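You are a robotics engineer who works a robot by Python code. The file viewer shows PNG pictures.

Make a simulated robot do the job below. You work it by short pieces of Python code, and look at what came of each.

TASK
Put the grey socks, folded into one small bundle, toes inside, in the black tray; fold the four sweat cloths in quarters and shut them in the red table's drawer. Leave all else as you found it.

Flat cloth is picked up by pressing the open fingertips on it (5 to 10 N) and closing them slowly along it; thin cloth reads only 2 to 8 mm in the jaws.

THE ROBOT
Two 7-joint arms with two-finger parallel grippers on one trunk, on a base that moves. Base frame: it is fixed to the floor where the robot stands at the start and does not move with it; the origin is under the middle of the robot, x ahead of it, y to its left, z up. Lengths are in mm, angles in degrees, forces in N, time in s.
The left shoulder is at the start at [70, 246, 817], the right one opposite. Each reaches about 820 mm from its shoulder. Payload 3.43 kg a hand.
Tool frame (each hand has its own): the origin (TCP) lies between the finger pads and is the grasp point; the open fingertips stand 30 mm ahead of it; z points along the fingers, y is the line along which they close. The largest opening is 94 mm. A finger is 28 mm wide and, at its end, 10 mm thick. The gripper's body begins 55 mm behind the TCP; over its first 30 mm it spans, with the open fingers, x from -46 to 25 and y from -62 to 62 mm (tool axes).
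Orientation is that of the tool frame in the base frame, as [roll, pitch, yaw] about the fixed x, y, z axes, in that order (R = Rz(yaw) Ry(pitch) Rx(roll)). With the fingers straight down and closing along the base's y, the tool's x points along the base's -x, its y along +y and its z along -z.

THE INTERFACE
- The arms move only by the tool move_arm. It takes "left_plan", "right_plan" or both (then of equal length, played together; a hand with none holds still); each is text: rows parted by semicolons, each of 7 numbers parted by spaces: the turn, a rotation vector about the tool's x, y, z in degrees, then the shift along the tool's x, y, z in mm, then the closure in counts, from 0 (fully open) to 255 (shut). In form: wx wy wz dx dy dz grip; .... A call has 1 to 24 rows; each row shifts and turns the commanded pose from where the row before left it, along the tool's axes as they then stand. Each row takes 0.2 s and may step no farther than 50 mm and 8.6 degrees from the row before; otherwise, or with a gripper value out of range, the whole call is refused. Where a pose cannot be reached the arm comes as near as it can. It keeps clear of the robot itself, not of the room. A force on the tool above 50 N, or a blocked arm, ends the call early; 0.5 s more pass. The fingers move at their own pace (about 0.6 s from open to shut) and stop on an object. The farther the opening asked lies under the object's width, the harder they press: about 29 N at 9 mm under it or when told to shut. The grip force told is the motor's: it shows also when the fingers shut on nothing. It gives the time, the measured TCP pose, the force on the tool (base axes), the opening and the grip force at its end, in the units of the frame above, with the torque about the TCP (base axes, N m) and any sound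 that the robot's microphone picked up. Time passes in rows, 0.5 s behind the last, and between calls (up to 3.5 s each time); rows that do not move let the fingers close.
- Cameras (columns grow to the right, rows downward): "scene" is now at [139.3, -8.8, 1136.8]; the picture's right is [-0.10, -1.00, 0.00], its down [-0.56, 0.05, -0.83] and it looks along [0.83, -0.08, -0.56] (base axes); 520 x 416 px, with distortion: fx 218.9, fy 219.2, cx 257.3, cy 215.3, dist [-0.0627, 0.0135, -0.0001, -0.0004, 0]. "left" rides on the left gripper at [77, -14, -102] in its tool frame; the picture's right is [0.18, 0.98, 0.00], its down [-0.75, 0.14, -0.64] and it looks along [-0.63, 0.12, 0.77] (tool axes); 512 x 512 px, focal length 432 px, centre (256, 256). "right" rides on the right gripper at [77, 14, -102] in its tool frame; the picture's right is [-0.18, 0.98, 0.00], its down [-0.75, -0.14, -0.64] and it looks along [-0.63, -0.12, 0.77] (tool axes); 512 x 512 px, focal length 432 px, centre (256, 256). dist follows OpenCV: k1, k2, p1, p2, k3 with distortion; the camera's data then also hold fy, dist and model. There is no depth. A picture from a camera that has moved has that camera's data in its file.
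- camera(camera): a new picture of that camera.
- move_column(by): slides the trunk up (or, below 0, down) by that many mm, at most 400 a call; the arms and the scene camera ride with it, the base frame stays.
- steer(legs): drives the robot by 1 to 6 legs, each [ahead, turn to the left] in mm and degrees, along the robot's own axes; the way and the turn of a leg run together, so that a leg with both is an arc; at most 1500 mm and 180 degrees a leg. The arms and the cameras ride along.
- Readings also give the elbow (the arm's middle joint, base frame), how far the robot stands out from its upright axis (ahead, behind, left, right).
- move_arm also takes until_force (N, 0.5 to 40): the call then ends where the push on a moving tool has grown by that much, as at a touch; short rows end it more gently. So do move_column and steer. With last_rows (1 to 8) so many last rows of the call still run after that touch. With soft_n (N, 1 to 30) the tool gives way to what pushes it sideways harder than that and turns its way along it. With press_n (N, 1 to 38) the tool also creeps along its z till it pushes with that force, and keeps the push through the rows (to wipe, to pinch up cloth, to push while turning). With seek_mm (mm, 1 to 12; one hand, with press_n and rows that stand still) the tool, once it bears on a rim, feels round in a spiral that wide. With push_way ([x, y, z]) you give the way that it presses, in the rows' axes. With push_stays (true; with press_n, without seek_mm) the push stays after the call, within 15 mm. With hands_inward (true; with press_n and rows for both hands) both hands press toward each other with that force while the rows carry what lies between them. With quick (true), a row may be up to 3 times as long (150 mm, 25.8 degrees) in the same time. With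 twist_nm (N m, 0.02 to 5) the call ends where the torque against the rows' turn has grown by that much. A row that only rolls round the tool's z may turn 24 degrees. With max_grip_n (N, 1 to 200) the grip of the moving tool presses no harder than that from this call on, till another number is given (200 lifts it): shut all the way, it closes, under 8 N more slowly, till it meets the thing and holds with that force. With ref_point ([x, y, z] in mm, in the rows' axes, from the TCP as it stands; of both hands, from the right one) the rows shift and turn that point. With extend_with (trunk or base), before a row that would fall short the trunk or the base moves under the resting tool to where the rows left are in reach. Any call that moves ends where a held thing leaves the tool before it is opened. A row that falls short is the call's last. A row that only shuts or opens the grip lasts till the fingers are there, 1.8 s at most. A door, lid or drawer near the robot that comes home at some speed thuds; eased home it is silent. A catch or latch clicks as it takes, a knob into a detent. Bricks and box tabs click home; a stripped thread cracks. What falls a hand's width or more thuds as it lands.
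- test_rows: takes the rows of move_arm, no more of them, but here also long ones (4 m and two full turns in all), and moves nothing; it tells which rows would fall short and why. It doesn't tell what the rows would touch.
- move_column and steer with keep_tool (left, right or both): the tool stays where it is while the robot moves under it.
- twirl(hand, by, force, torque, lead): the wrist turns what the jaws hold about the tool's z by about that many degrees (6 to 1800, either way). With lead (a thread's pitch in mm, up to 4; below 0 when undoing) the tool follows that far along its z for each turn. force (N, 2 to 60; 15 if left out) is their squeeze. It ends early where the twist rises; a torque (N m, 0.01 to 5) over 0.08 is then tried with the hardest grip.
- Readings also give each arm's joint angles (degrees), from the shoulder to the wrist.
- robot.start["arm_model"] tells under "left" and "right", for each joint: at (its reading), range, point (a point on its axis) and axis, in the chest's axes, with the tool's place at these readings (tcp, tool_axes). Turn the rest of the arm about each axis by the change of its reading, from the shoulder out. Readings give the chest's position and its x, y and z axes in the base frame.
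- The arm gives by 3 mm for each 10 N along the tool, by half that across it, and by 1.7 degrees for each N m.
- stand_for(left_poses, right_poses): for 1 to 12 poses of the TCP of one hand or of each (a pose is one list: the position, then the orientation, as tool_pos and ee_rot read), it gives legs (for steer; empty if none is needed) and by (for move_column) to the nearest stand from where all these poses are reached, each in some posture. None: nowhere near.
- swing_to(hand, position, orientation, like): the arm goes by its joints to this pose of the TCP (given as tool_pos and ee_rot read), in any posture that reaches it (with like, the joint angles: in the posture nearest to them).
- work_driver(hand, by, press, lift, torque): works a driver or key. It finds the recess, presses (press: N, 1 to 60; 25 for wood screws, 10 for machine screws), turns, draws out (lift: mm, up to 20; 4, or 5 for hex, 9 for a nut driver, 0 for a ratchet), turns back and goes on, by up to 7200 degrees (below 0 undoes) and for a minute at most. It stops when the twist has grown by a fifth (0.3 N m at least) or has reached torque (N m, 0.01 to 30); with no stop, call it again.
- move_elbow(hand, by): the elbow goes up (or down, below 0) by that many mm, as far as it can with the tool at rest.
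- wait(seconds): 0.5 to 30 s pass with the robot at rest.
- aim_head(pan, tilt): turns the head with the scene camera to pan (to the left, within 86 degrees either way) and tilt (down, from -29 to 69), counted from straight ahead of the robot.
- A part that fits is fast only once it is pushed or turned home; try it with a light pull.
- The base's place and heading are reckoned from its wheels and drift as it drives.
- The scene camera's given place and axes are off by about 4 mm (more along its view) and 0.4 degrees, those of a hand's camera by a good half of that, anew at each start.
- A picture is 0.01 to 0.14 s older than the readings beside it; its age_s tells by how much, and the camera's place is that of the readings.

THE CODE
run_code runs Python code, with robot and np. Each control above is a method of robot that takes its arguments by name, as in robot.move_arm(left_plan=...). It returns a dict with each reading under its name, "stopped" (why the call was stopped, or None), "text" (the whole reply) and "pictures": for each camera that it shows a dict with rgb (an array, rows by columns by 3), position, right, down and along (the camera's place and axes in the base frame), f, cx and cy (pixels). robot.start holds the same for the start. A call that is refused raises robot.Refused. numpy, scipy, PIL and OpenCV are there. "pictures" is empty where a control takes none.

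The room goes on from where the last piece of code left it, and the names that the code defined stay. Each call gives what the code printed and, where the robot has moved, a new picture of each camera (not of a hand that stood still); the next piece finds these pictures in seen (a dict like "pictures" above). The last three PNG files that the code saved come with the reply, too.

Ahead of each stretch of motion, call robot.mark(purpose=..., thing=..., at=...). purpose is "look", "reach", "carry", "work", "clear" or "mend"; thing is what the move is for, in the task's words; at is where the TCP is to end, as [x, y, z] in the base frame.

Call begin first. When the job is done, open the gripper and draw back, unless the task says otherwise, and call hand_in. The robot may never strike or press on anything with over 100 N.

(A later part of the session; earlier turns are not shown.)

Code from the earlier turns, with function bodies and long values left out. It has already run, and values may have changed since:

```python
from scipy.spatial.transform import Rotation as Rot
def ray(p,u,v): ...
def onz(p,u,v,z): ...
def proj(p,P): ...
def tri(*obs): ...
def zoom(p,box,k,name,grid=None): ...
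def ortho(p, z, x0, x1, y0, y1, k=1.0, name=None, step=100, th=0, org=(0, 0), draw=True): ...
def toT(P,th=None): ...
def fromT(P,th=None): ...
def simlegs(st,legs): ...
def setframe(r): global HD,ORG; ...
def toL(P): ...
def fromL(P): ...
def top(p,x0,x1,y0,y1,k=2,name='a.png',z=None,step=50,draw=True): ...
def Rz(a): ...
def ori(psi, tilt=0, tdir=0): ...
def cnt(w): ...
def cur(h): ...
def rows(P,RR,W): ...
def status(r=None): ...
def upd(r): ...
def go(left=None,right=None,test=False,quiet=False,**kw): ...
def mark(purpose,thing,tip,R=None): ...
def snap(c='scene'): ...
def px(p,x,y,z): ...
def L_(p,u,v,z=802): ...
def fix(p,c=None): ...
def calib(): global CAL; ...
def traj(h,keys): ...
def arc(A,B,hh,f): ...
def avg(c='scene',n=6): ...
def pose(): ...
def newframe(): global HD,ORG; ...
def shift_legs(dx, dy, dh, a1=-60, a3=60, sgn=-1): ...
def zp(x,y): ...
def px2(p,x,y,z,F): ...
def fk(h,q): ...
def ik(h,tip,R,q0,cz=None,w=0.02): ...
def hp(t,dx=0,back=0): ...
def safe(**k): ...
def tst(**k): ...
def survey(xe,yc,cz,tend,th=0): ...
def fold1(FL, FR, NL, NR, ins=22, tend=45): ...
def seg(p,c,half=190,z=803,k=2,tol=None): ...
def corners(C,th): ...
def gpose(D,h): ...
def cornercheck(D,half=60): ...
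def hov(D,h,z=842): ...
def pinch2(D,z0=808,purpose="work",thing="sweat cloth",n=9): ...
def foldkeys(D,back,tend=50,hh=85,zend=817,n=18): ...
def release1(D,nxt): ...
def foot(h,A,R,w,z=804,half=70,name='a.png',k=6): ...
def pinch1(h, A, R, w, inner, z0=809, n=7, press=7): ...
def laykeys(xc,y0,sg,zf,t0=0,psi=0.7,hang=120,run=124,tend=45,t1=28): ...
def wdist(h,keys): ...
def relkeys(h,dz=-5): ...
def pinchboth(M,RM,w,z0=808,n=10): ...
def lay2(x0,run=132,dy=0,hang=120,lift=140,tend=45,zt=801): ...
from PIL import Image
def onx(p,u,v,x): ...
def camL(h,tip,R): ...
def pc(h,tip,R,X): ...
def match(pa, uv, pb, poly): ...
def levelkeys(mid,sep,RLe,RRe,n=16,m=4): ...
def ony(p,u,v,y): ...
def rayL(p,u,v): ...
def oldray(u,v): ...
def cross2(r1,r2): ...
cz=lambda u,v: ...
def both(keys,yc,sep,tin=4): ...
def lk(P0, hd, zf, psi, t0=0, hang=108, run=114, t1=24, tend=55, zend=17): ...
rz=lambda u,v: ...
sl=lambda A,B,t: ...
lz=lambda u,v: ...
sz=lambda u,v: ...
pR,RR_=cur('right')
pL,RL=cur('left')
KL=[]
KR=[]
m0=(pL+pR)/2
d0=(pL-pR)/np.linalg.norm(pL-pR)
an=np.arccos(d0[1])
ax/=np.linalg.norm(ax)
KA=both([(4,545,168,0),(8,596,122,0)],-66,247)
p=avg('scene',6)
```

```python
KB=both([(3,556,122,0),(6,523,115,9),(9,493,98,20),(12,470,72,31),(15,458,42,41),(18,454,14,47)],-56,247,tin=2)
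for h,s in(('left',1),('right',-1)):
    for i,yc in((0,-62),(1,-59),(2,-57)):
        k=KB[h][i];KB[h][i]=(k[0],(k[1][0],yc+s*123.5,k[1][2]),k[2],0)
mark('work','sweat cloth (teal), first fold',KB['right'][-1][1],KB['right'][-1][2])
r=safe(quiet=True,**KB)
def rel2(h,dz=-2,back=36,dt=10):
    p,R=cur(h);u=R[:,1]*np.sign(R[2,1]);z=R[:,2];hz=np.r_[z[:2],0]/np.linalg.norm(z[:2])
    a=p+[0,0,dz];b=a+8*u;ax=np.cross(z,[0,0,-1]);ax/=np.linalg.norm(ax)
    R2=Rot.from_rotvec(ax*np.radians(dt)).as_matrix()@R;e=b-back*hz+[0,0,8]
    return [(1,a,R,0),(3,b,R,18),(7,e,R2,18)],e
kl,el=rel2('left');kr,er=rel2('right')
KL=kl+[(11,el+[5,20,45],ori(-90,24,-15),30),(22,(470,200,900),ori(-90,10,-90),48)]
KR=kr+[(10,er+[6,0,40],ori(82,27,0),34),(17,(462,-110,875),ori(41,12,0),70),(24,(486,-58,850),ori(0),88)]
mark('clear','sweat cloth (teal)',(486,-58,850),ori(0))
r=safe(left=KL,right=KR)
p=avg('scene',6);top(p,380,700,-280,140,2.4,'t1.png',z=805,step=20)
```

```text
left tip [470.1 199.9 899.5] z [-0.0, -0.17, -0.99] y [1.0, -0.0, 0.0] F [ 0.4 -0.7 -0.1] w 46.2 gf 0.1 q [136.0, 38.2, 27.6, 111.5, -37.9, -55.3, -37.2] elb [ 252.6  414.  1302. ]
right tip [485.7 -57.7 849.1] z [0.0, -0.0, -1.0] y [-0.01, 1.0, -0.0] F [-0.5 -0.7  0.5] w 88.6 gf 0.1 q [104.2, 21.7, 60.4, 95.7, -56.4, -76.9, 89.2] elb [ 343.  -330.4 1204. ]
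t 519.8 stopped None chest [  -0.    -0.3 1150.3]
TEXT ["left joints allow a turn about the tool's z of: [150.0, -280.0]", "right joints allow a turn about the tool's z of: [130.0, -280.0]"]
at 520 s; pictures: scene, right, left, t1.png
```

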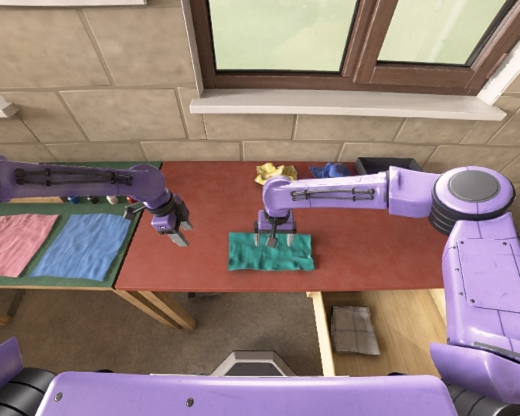

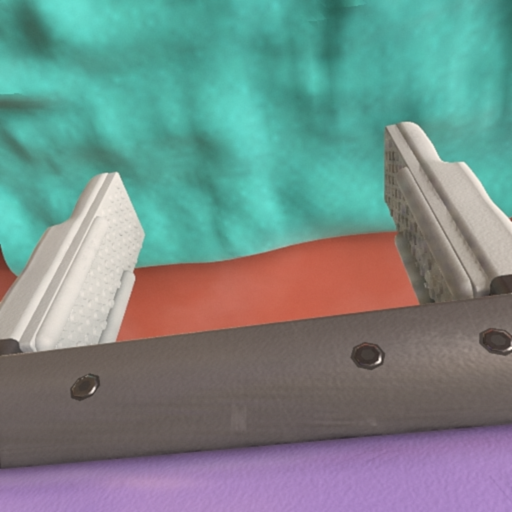

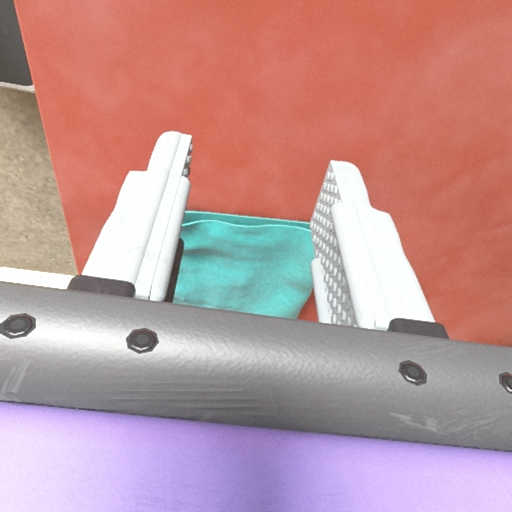

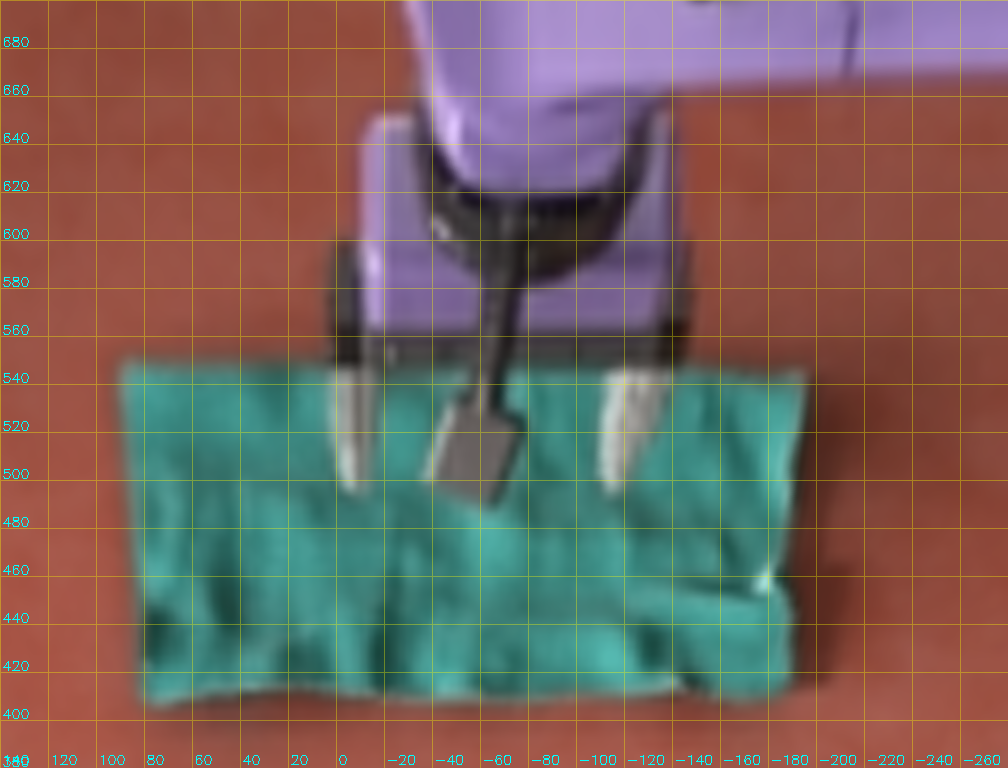

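```python
def tkeys(h,poses):
    p,R=cur(h);P=[p-30*R[:,2]];RRs=[R]
    P=[p];
    K=[(i+1,np.array(a,float),b,0) for i,(a,b) in enumerate(poses)]
    P,RRs,W=traj(h,K);a,_=rows(P,RRs,W)
    return robot.test_rows(**{h+'_plan':a})['text']
for yc,tl in [(-440,50),(-470,50),(-440,58),(-470,60),(-500,50)]:
    poses=[((479,-53,805),ori(0)),((480,-250,805),ori(45)),((458,yc,805),ori(90)),((420,yc,850),ori(90,20,0)),((310,yc,830),ori(90,tl,0)),((341,yc,803),ori(90,tl,0)),((380,yc,900),ori(90,25,0)),((450,yc,1070),ori(90,5,0))]
    print(yc,tl,tkeys('right',poses))
p=avg('scene',6);top(p,300,420,-720,100,1.5,'t1.png',z=801,step=20)
```

```text
-440 50 every row is in reach
-470 50 every row is in reach
-440 58 every row is in reach
-470 60 every row is in reach
-500 50 every row is in reach
at 520 s; pictures: scene, t1.png
```

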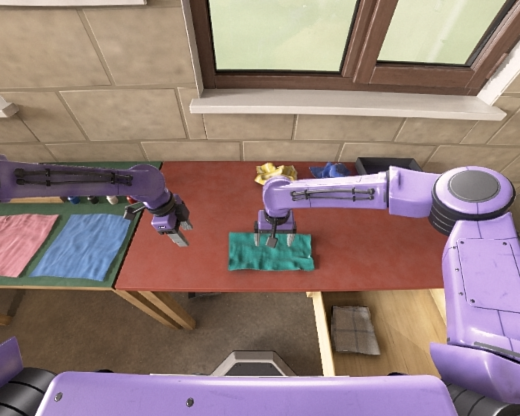

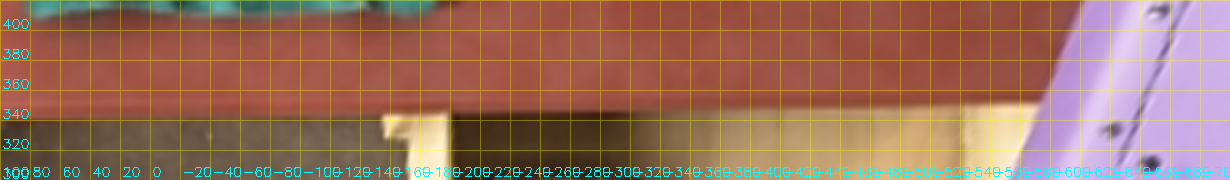

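```python
mark('work','sweat cloth (teal), slide to the table edge',(462,-440,804),ori(90.7))
go(quiet=True,right=[(4,(479,-53,809),ori(0),88)])
p_,_=cur('right');z=p_[2]
r=go(press_n=4,right=[(3,p_,None,88),(6,(497,-100,z),ori(6),88),(12,(515,-235,z),ori(45),88),(18,(505,-380,z),ori(84),88),(21,(488,-430,z),ori(90.7),88),(24,(462,-440,z),ori(90.7),88)])
p=avg('scene',6);top(p,280,680,-620,-260,2.4,'t1.png',z=805,step=20)
```

```text
left tip [469.8 200.1 899.6] z [-0.0, -0.17, -0.99] y [1.0, -0.0, 0.0] F [ 0.8 -0.8  0.1] w 46.2 gf 0.0 q [136.0, 38.2, 27.6, 111.5, -37.9, -55.4, -37.2] elb [ 252.6  414.  1302. ]
right tip [ 462.  -439.5  803.3] z [0.0, 0.0, -1.0] y [-1.0, -0.01, -0.0] F [1.8 0.7 3.6] w 87.8 gf 0.1 q [103.7, 76.2, 53.7, 98.2, -67.7, -78.6, -47.3] elb [ 163.5 -522.4 1155. ]
t 526.4 stopped None chest [  -0.3    0.  1150.1]
TEXT ["right joints allow a turn about the tool's z of: [220.0, -120.0]"]
at 527 s; pictures: scene, right, t1.png
```

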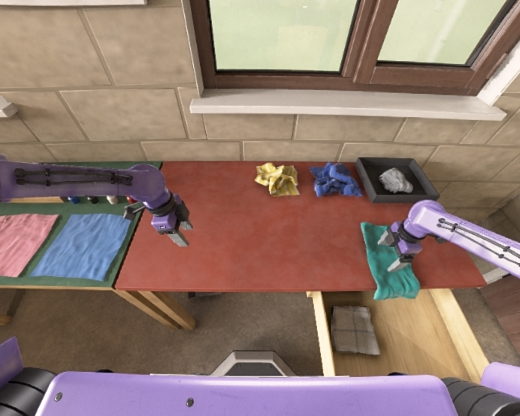

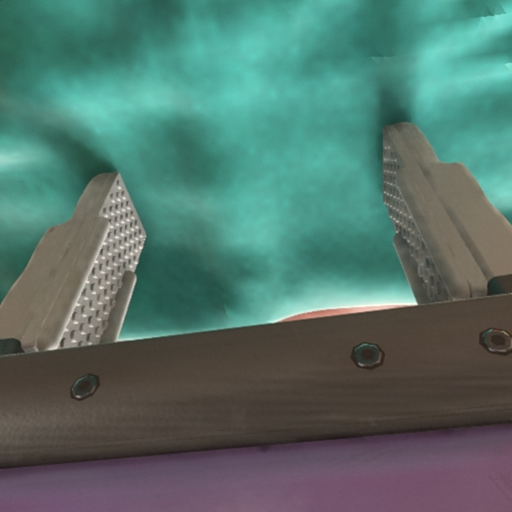

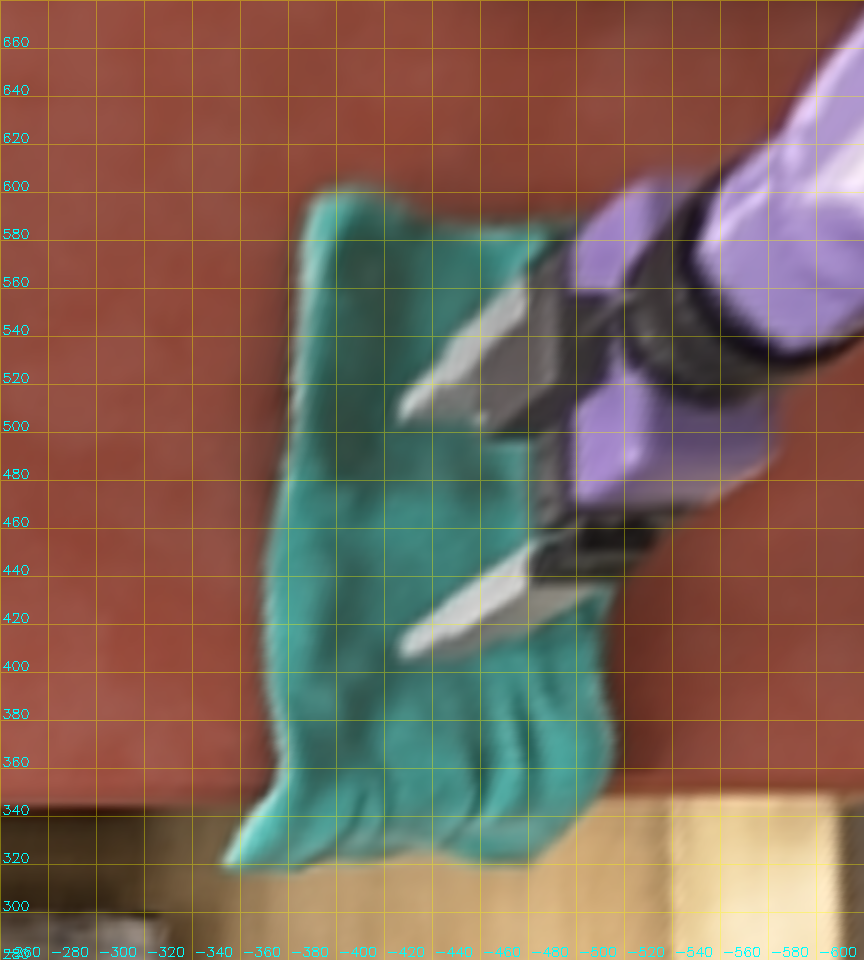

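```python
p_,R_=cur('right')
r=go(press_n=4,quiet=True,right=[(4,p_+[17,0,0],None,88)])
p=avg('scene',6);top(p,280,460,-560,-320,4,'t1.png',z=803,step=20)
```

```text
at 528 s; pictures: scene, right, t1.png
```

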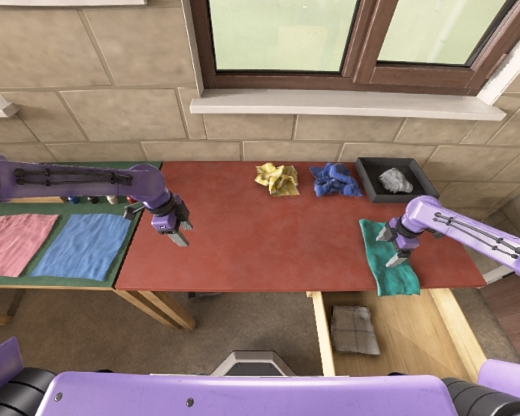

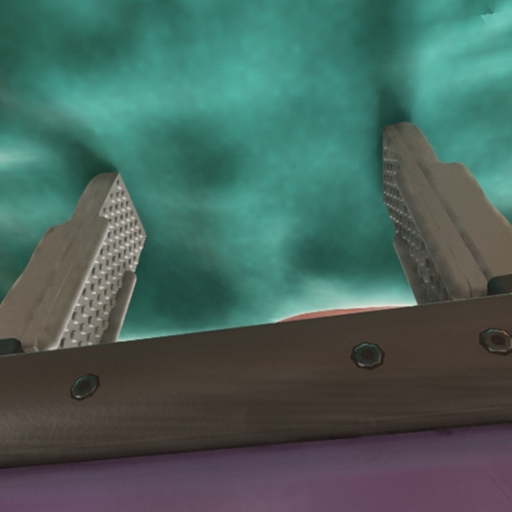

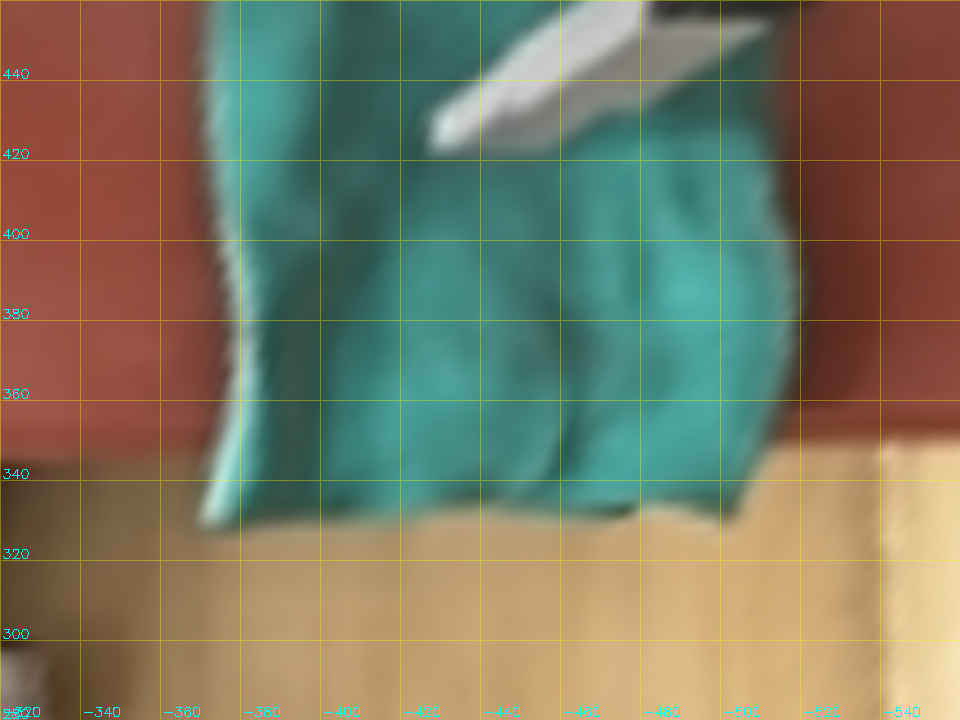

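```python
Rc=ori(90.7,58,0.7)
mark('reach','sweat cloth (teal), its end',(350,-442,801),Rc)
p_,R_=cur('right')
r=safe(right=[(3,p_+[-5,0,35],R_,80),(9,(375,-442,862),ori(90.7,34,.7),54),(13,(322,-442,835),Rc,50),(16,(322,-442,812),Rc,50)])
pr=avg('right',3);Image.fromarray(pr['rgb'][:340]).resize((1280,850),Image.BICUBIC).save('h1.png')
p=avg('scene',6);zoom(p,(360,260,450,330),10,'z1.png')
```

```text
left tip [470.1 199.8 899.6] z [-0.0, -0.17, -0.99] y [1.0, -0.0, 0.0] F [ 0.6  0.8 -0.4] w 46.2 gf 0.1 q [136.1, 38.2, 27.6, 111.6, -37.8, -55.5, -37.2] elb [ 252.6  414.  1302. ]
right tip [ 322.1 -441.7  810.3] z [0.85, 0.01, -0.53] y [-0.53, -0.01, -0.85] F [ 2.1 -0.8  1.6] w 50.8 gf 0.0 q [97.9, 146.0, 38.5, 133.3, -126.9, -5.9, -91.3] elb [-154.4 -423.4 1095. ]
t 532.1 stopped None chest [  -0.    -0.5 1149.6]
TEXT ["right joints allow a turn about the tool's z of: [270.0, -120.0]"]
at 532 s; pictures: scene, right, h1.png, z1.png
```

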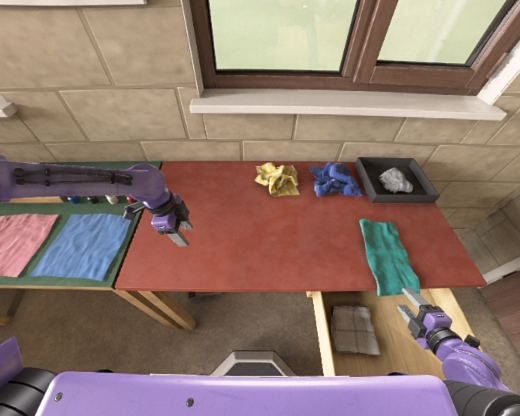

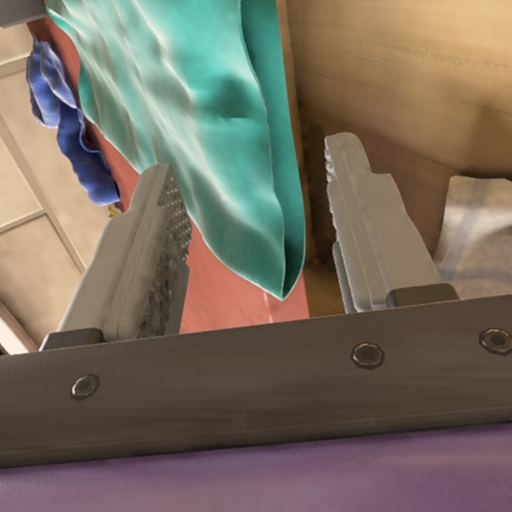

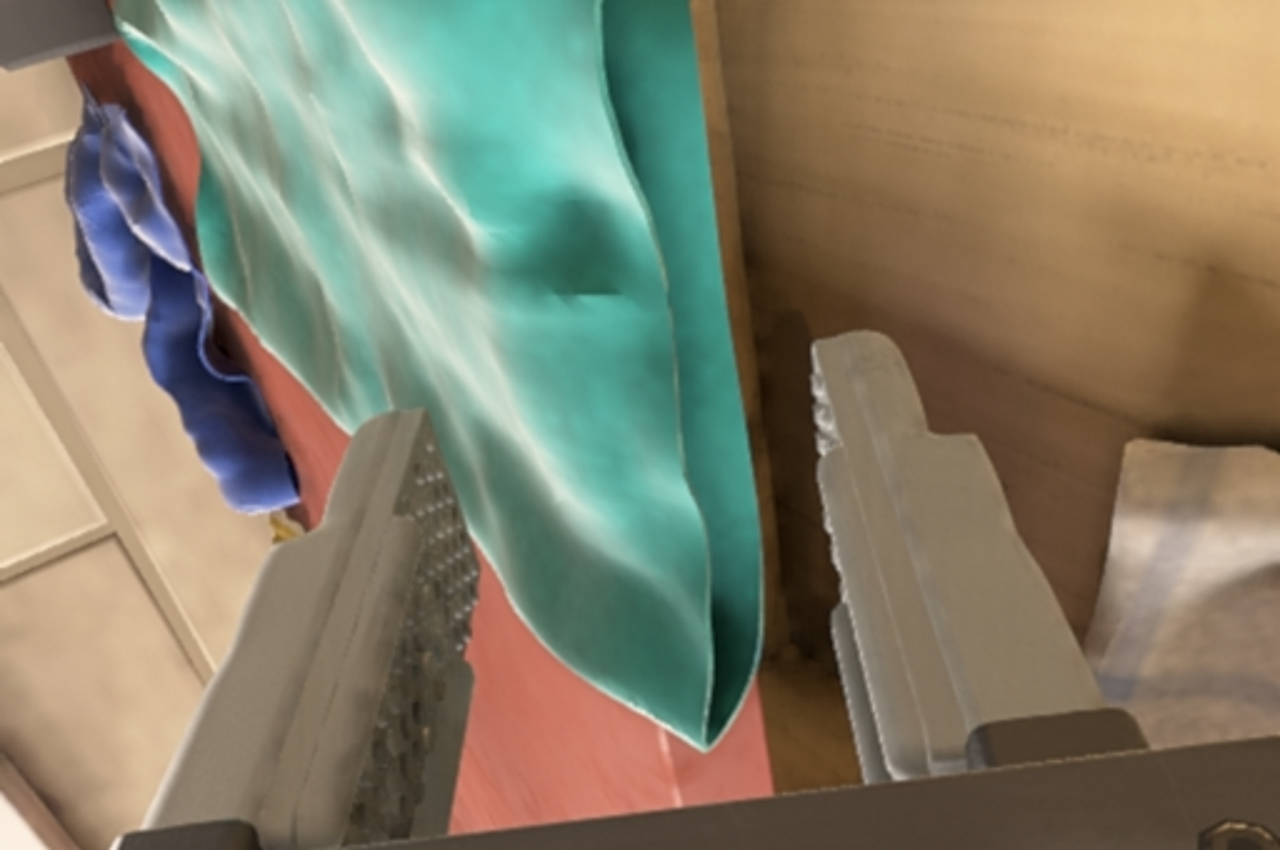

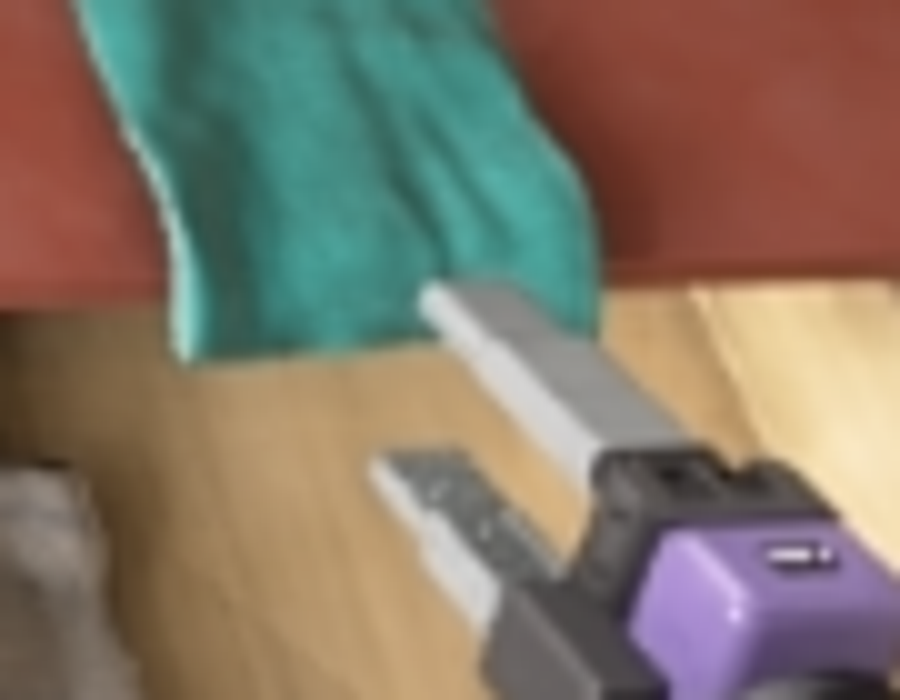

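```python
rz=lambda u,v:(u/2.5-.5,v/2.5-.5);sz=lambda u,v:(360+u/10-.5,260+v/10-.5)
print('table top edge',[L_(pr,*rz(*a),801.4).round(1) for a in [(665,735),(680,800)]])
E=[sz(190,362),sz(300,355),sz(430,342),sz(590,338)]
for a in [(695,40),(715,230),(738,390),(760,540)]: print('lower',match(pr,rz(*a),p,E))
for a in [(603,40),(640,180),(672,320),(690,480)]: print('upper',match(pr,rz(*a),p,E))
print('fold',[toL(tri((pr,*rz(708,750)),(p,*sz(188,362)))[0]).round(1)])
```

```text
table top edge [array([ 355.9, -354.4,  801.4]), array([ 355.9, -333. ,  801.4])]
lower (array([ 340.7, -486.6,  781.2]), 0.2, array([409.1, 293.5]))
lower (array([ 340.1, -461.2,  782.1]), 0.0, array([401.6, 293.8]))
lower (array([ 337.7, -436.2,  783.3]), 0.1, array([394.4, 294.5]))
lower (array([ 335.5, -408. ,  784.3]), 0.1, array([386.1, 295.2]))
upper (array([ 335.7, -491. ,  797.5]), 0.0, array([414.1, 293.4]))
upper (array([ 336.4, -473.2,  795.1]), 0.1, array([408. , 293.6]))
upper (array([ 336.1, -452.8,  794.1]), 0.1, array([401.6, 293.8]))
upper (array([ 333.5, -427.4,  797. ]), 0.1, array([394.4, 294.5]))
fold [array([ 329.2, -372.2,  804.2])]
at 532 s; pictures: none, as the robot has not moved
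```

```python
def clampkeys(xe,yc,Rc,zlow=770,w=56,gap=2.5):
    y=Rc[:,1]*-np.sign(Rc[2,1])   # toward the lower finger
    c=lambda x,z,w_:np.array([x,yc,z])-y*w_/2
    return [(2,c(xe-38,zlow+3,w),Rc,w),(6,c(xe-gap,zlow,w),Rc,w),(10,c(xe-gap,790,30),Rc,30),(13,c(xe-gap,799,8),Rc,8),(15,c(xe-gap,800,4),Rc,0),(17,None,None,0)]
K=clampkeys(357,-441,Rc);print([np.round(k[1],1) for k in K[:-1]])
r=safe(right=K)
pr=avg('right',3);Image.fromarray(pr['rgb'][:340]).resize((1280,850),Image.BICUBIC).save('h1.png')
```

```text
[array([ 333.8, -440.8,  796.7]), array([ 369.3, -440.8,  793.7]), array([ 362.4, -440.9,  802.7]), array([ 356.6, -441. ,  802.4]), array([ 355.6, -441. ,  801.7])]
left tip [470.1 199.9 899.5] z [-0.0, -0.17, -0.99] y [1.0, -0.0, 0.0] F [ 0.6  0.6 -0.6] w 46.2 gf 0.0 q [136.0, 38.2, 27.6, 111.5, -37.9, -55.3, -37.2] elb [ 252.6  414.  1302. ]
right tip [ 356.3 -441.4  802.2] z [0.85, 0.01, -0.53] y [-0.53, -0.0, -0.85] F [ 2.1 -1.   2.3] w 6.5 gf 13.5 q [108.6, 144.5, 34.7, 130.0, -129.0, -13.7, -86.2] elb [-136.2 -428.  1055. ]
t 540.9 stopped None chest [  -0.    -0.3 1150.5]
TEXT ["right joints allow a turn about the tool's z of: [260.0, -120.0]"]
at 541 s; pictures: scene, right, h1.png
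```

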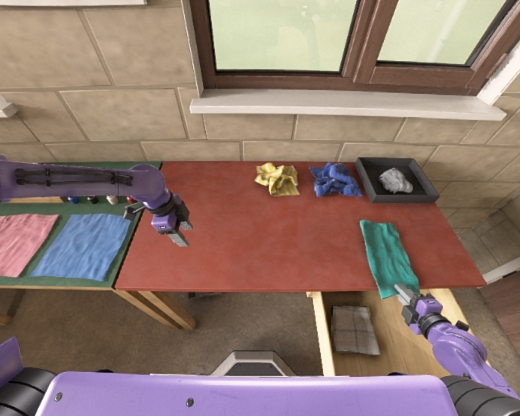

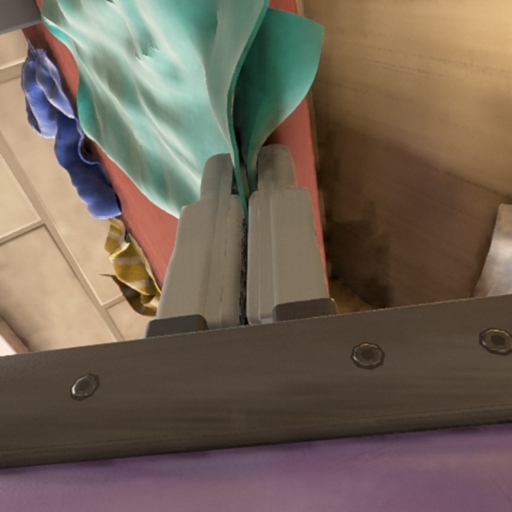

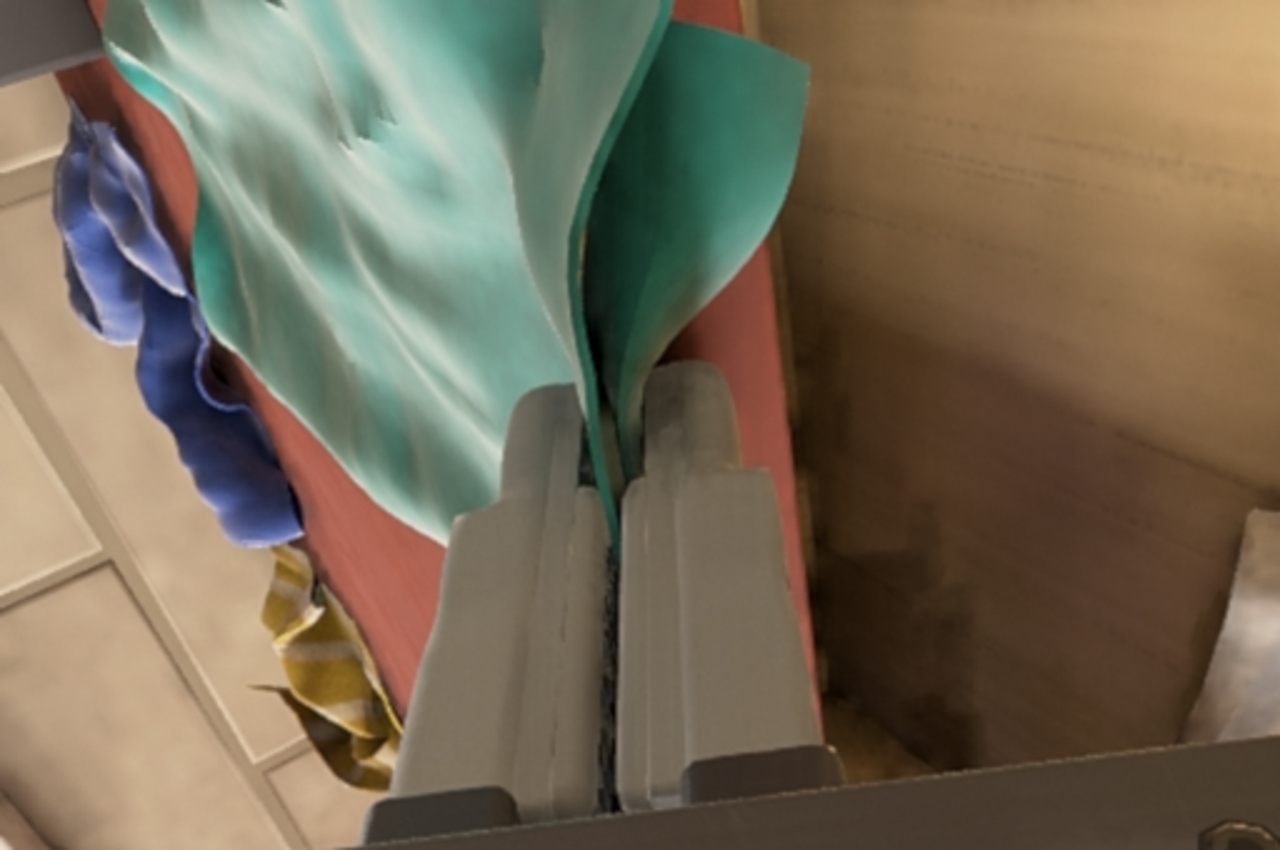

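```python
K=[(2,(354,-441,815),Rc,0),(7,(365,-441,920),ori(90.7,32,0.7),0),(12,(368,-441,1035),ori(90.7,8,0.7),0),(16,(315,-440,1040),ori(62,6,45),0),(24,(264,-432,985),ori(0.7,10,90.7),0)]
mark('carry','sweat cloth (teal)',(264,-432,985),ori(0.7,10,90.7))
print(wdist('right',K))
r=safe(right=K)
p=avg('scene',6);zoom(p,(320,250,500,400),6,'z1.png')
```

```text
[321. 316. 310. 294. 280. 269. 266. 269. 277. 291. 309. 329. 347. 347.
 341. 334. 329. 325. 321. 317. 312. 308. 305. 302. 301.]
left tip [470.1 199.8 899.5] z [-0.0, -0.17, -0.99] y [1.0, -0.0, 0.0] F [ 0.7  0.4 -0.4] w 46.2 gf 0.0 q [136.0, 38.1, 27.6, 111.5, -38.0, -55.3, -37.2] elb [ 252.6  414.  1302. ]
right tip [ 263.9 -431.3  984.6] z [-0.0, 0.17, -0.99] y [-0.01, 0.99, 0.17] F [ 0.6 -0.3 -0.4] w 6.5 gf 14.0 q [70.8, 127.0, 112.8, 134.3, -34.6, -103.5, 40.4] elb [ -70.2 -494.6 1212. ]
t 546.3 stopped None chest [  -0.    -0.5 1150.6]
TEXT ["right joints allow a turn about the tool's z of: [160.0, -260.0]"]
at 546 s; pictures: scene, right, z1.png
```

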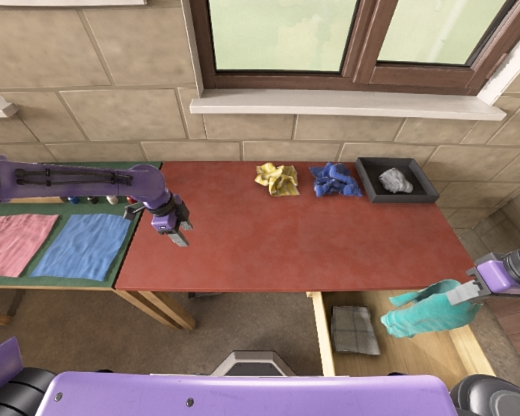

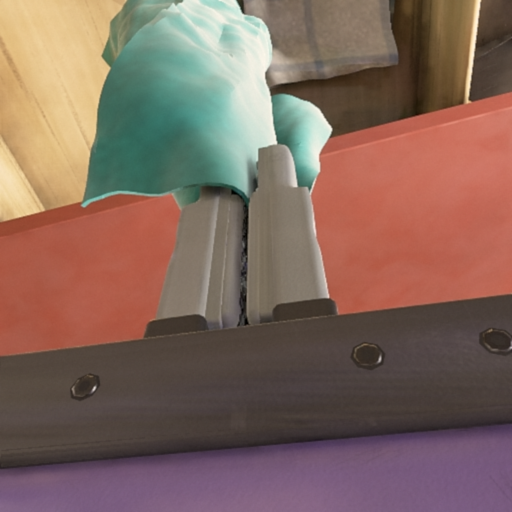

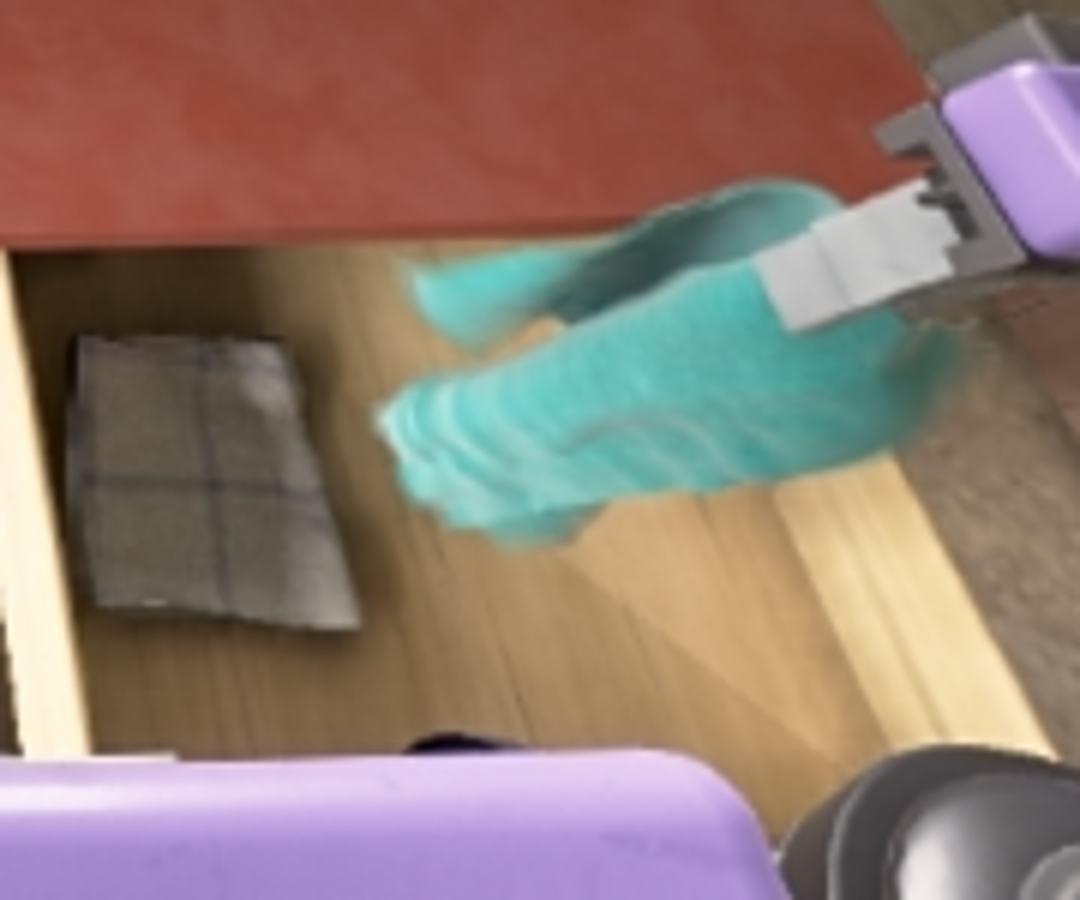

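```python
p=avg('scene',8);zoom(p,(370,265,490,350),9,'z1.png')
pr=avg('right',2);zoom(pr,(60,0,360,230),4,'h1.png')
```

```text
at 550 s; pictures: z1.png, h1.png
```

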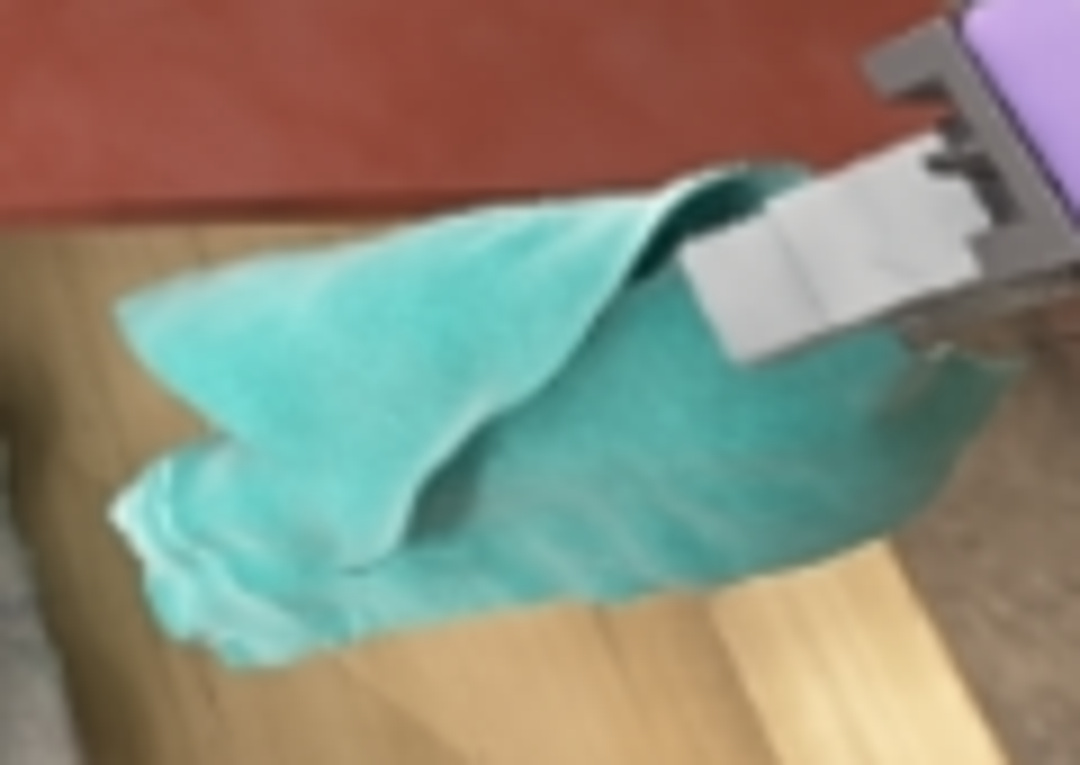

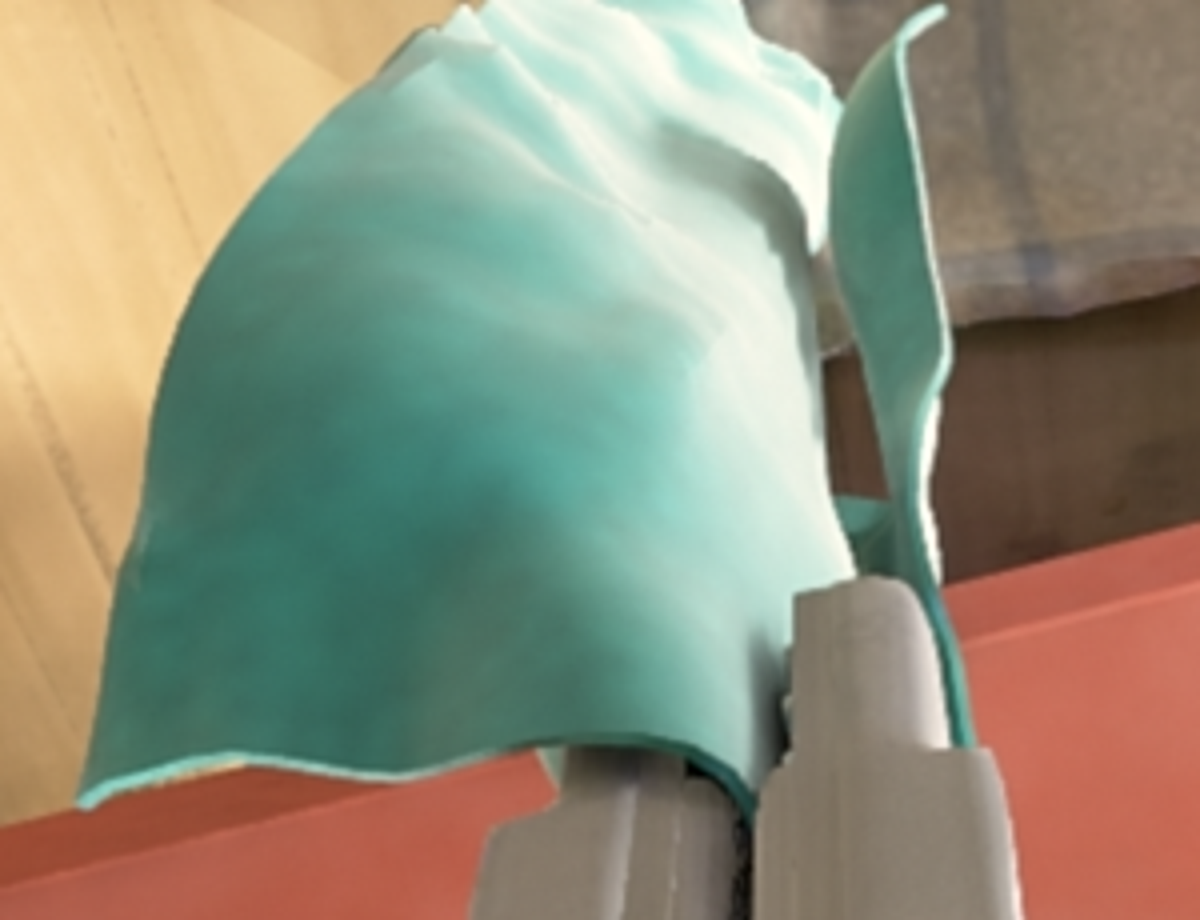

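```python
mark('mend','sweat cloth (teal)',(505,-235,816),ori(0,47,90))
K=[(5,(285,-420,1085),ori(0,8,90),0),(13,(440,-220,1095),ori(0,4,90),0),(22,(482,45,1078),ori(0,4,90),0),(24,(482,55,1066),ori(0,4,90),0)]
r=safe(right=K,quiet=True)
K=[(3,(482,40,1050),ori(0,6,90),0),(7,(482,-20,1020),ori(0,12,90),0),(12,(482,-105,950),ori(0,24,90),0),(16,(484,-175,885),ori(0,35,90),0),(19,(497,-212,845),ori(0,43,90),0),(22,(512,-232,817),ori(0,47,90),0)]
r=safe(right=K)
p=avg('scene',6);top(p,380,660,-320,100,2.4,'t1.png',z=806,step=20)
```

```text
left tip [470.3 199.8 899.4] z [-0.0, -0.17, -0.99] y [1.0, -0.0, 0.0] F [ 0.7  0.3 -0.6] w 46.2 gf 0.1 q [136.0, 38.1, 27.5, 111.5, -37.9, -55.2, -37.3] elb [ 252.8  413.1 1303. ]
right tip [ 512.8 -232.4  816.9] z [-0.0, 0.73, -0.69] y [-0.0, 0.69, 0.73] F [ 0.7  0.4 -0.8] w 6.5 gf 13.3 q [45.2, 59.8, 120.6, 84.9, -40.1, -79.5, 28.6] elb [ 198.7 -483.9 1043. ]
t 560.7 stopped None chest [   0.3   -0.4 1150.6]
TEXT ["right joints allow a turn about the tool's z of: [150.0, -210.0]"]
at 561 s; pictures: scene, right, t1.png
```

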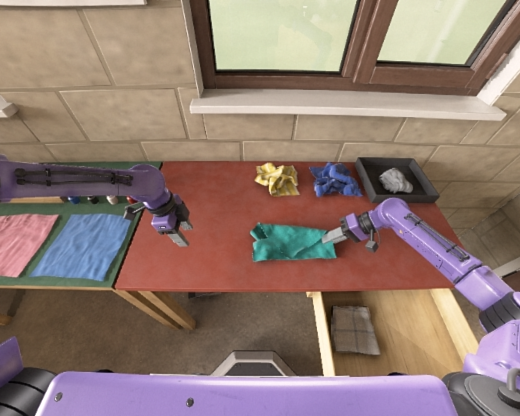

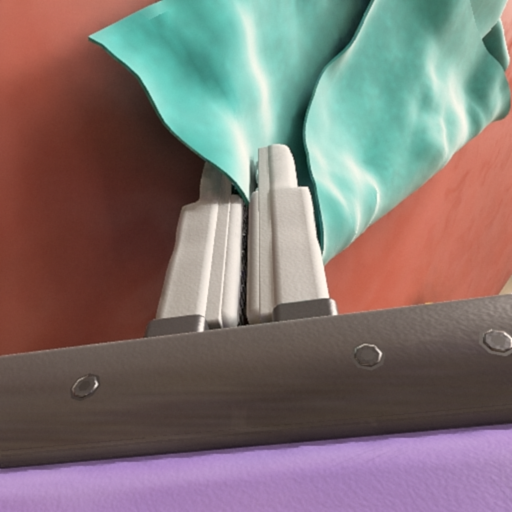

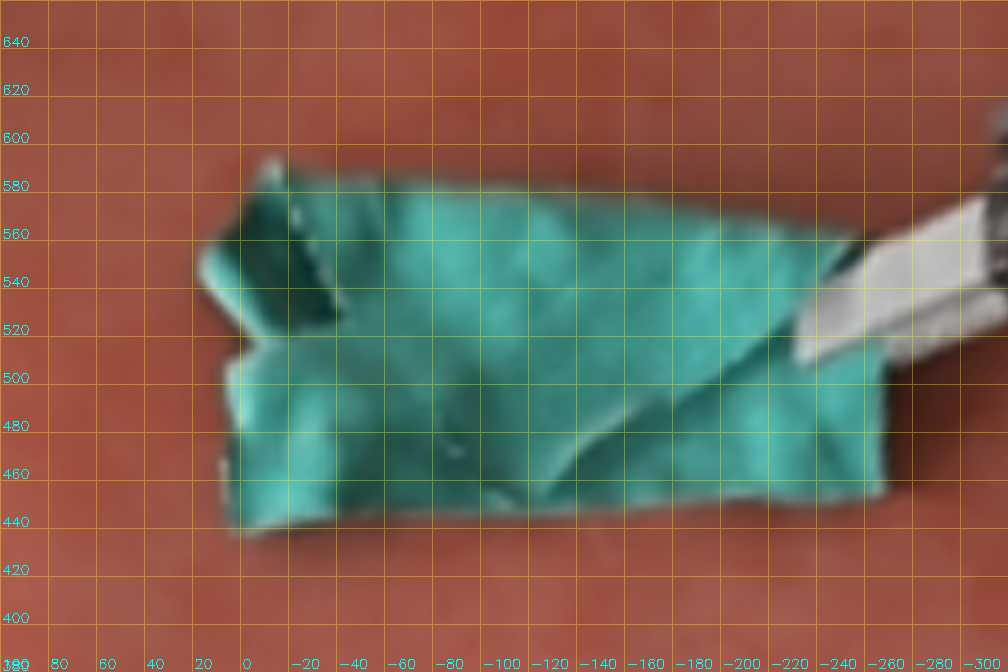

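```python
RLr=ori(-90,70,-90);Rr=ori(-85,6,90)
KR=[(5,(515,-200,900),ori(0,30,90),0),(11,(525,-130,1010),ori(-10,14,90),0),(21,(535,-80,1110),Rr,0),(24,None,None,0)]
KL=[(8,(485,200,935),ori(-90,25,-90),46),(22,(545,120,1000),RLr,34)]
mark('mend','sweat cloth (teal), a corner',(545,120,1000),RLr)
r=safe(left=KL,right=KR)
```

```text
left tip [ 545.5  120.7 1000.4] z [-0.0, -0.94, -0.34] y [1.0, -0.0, -0.0] F [-2.   0.3 -1.7] w 33.2 gf 0.0 q [103.2, 54.3, 59.9, 88.7, 14.7, -65.1, -81.9] elb [ 257.7  466.  1179. ]
right tip [ 535.8  -81.1 1111.4] z [0.0, 0.11, -0.99] y [1.0, 0.08, 0.01] F [ 0.3  0.2 -0.9] w 6.5 gf 13.4 q [122.2, 25.6, 74.3, 79.4, -22.7, -109.2, 171.8] elb [ 305.3 -345.9 1289. ]
t 565.8 stopped None chest [   0.3   -0.3 1150.3]
TEXT ["left joints allow a turn about the tool's z of: [130.0, -280.0]", "right joints allow a turn about the tool's z of: [50.0, -360.0]"]
at 566 s; pictures: scene, right, left
```

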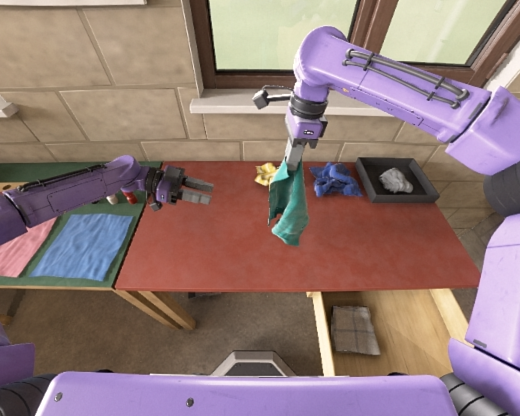

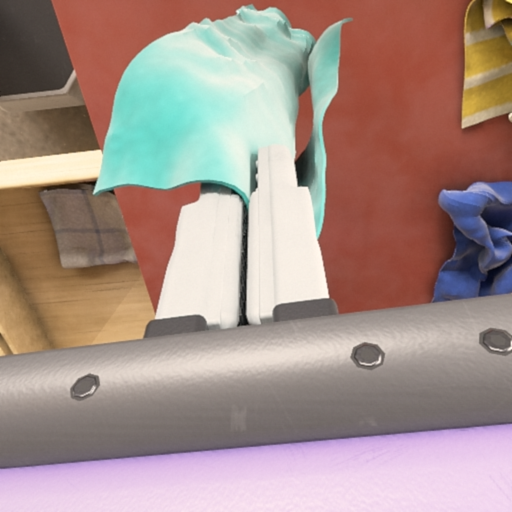

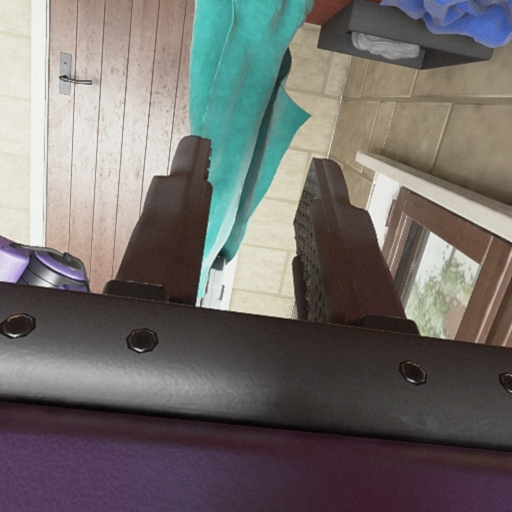

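```python
pl=avg('left',2);pr=avg('right',2);p=avg('scene',6)
zoom(pl,(110,0,420,320),3.2,'h1.png');zoom(pr,(60,0,440,300),2.6,'h2.png');zoom(p,(240,140,340,250),8,'z1.png')
```

```text
at 567 s; pictures: h1.png, h2.png, z1.png
```

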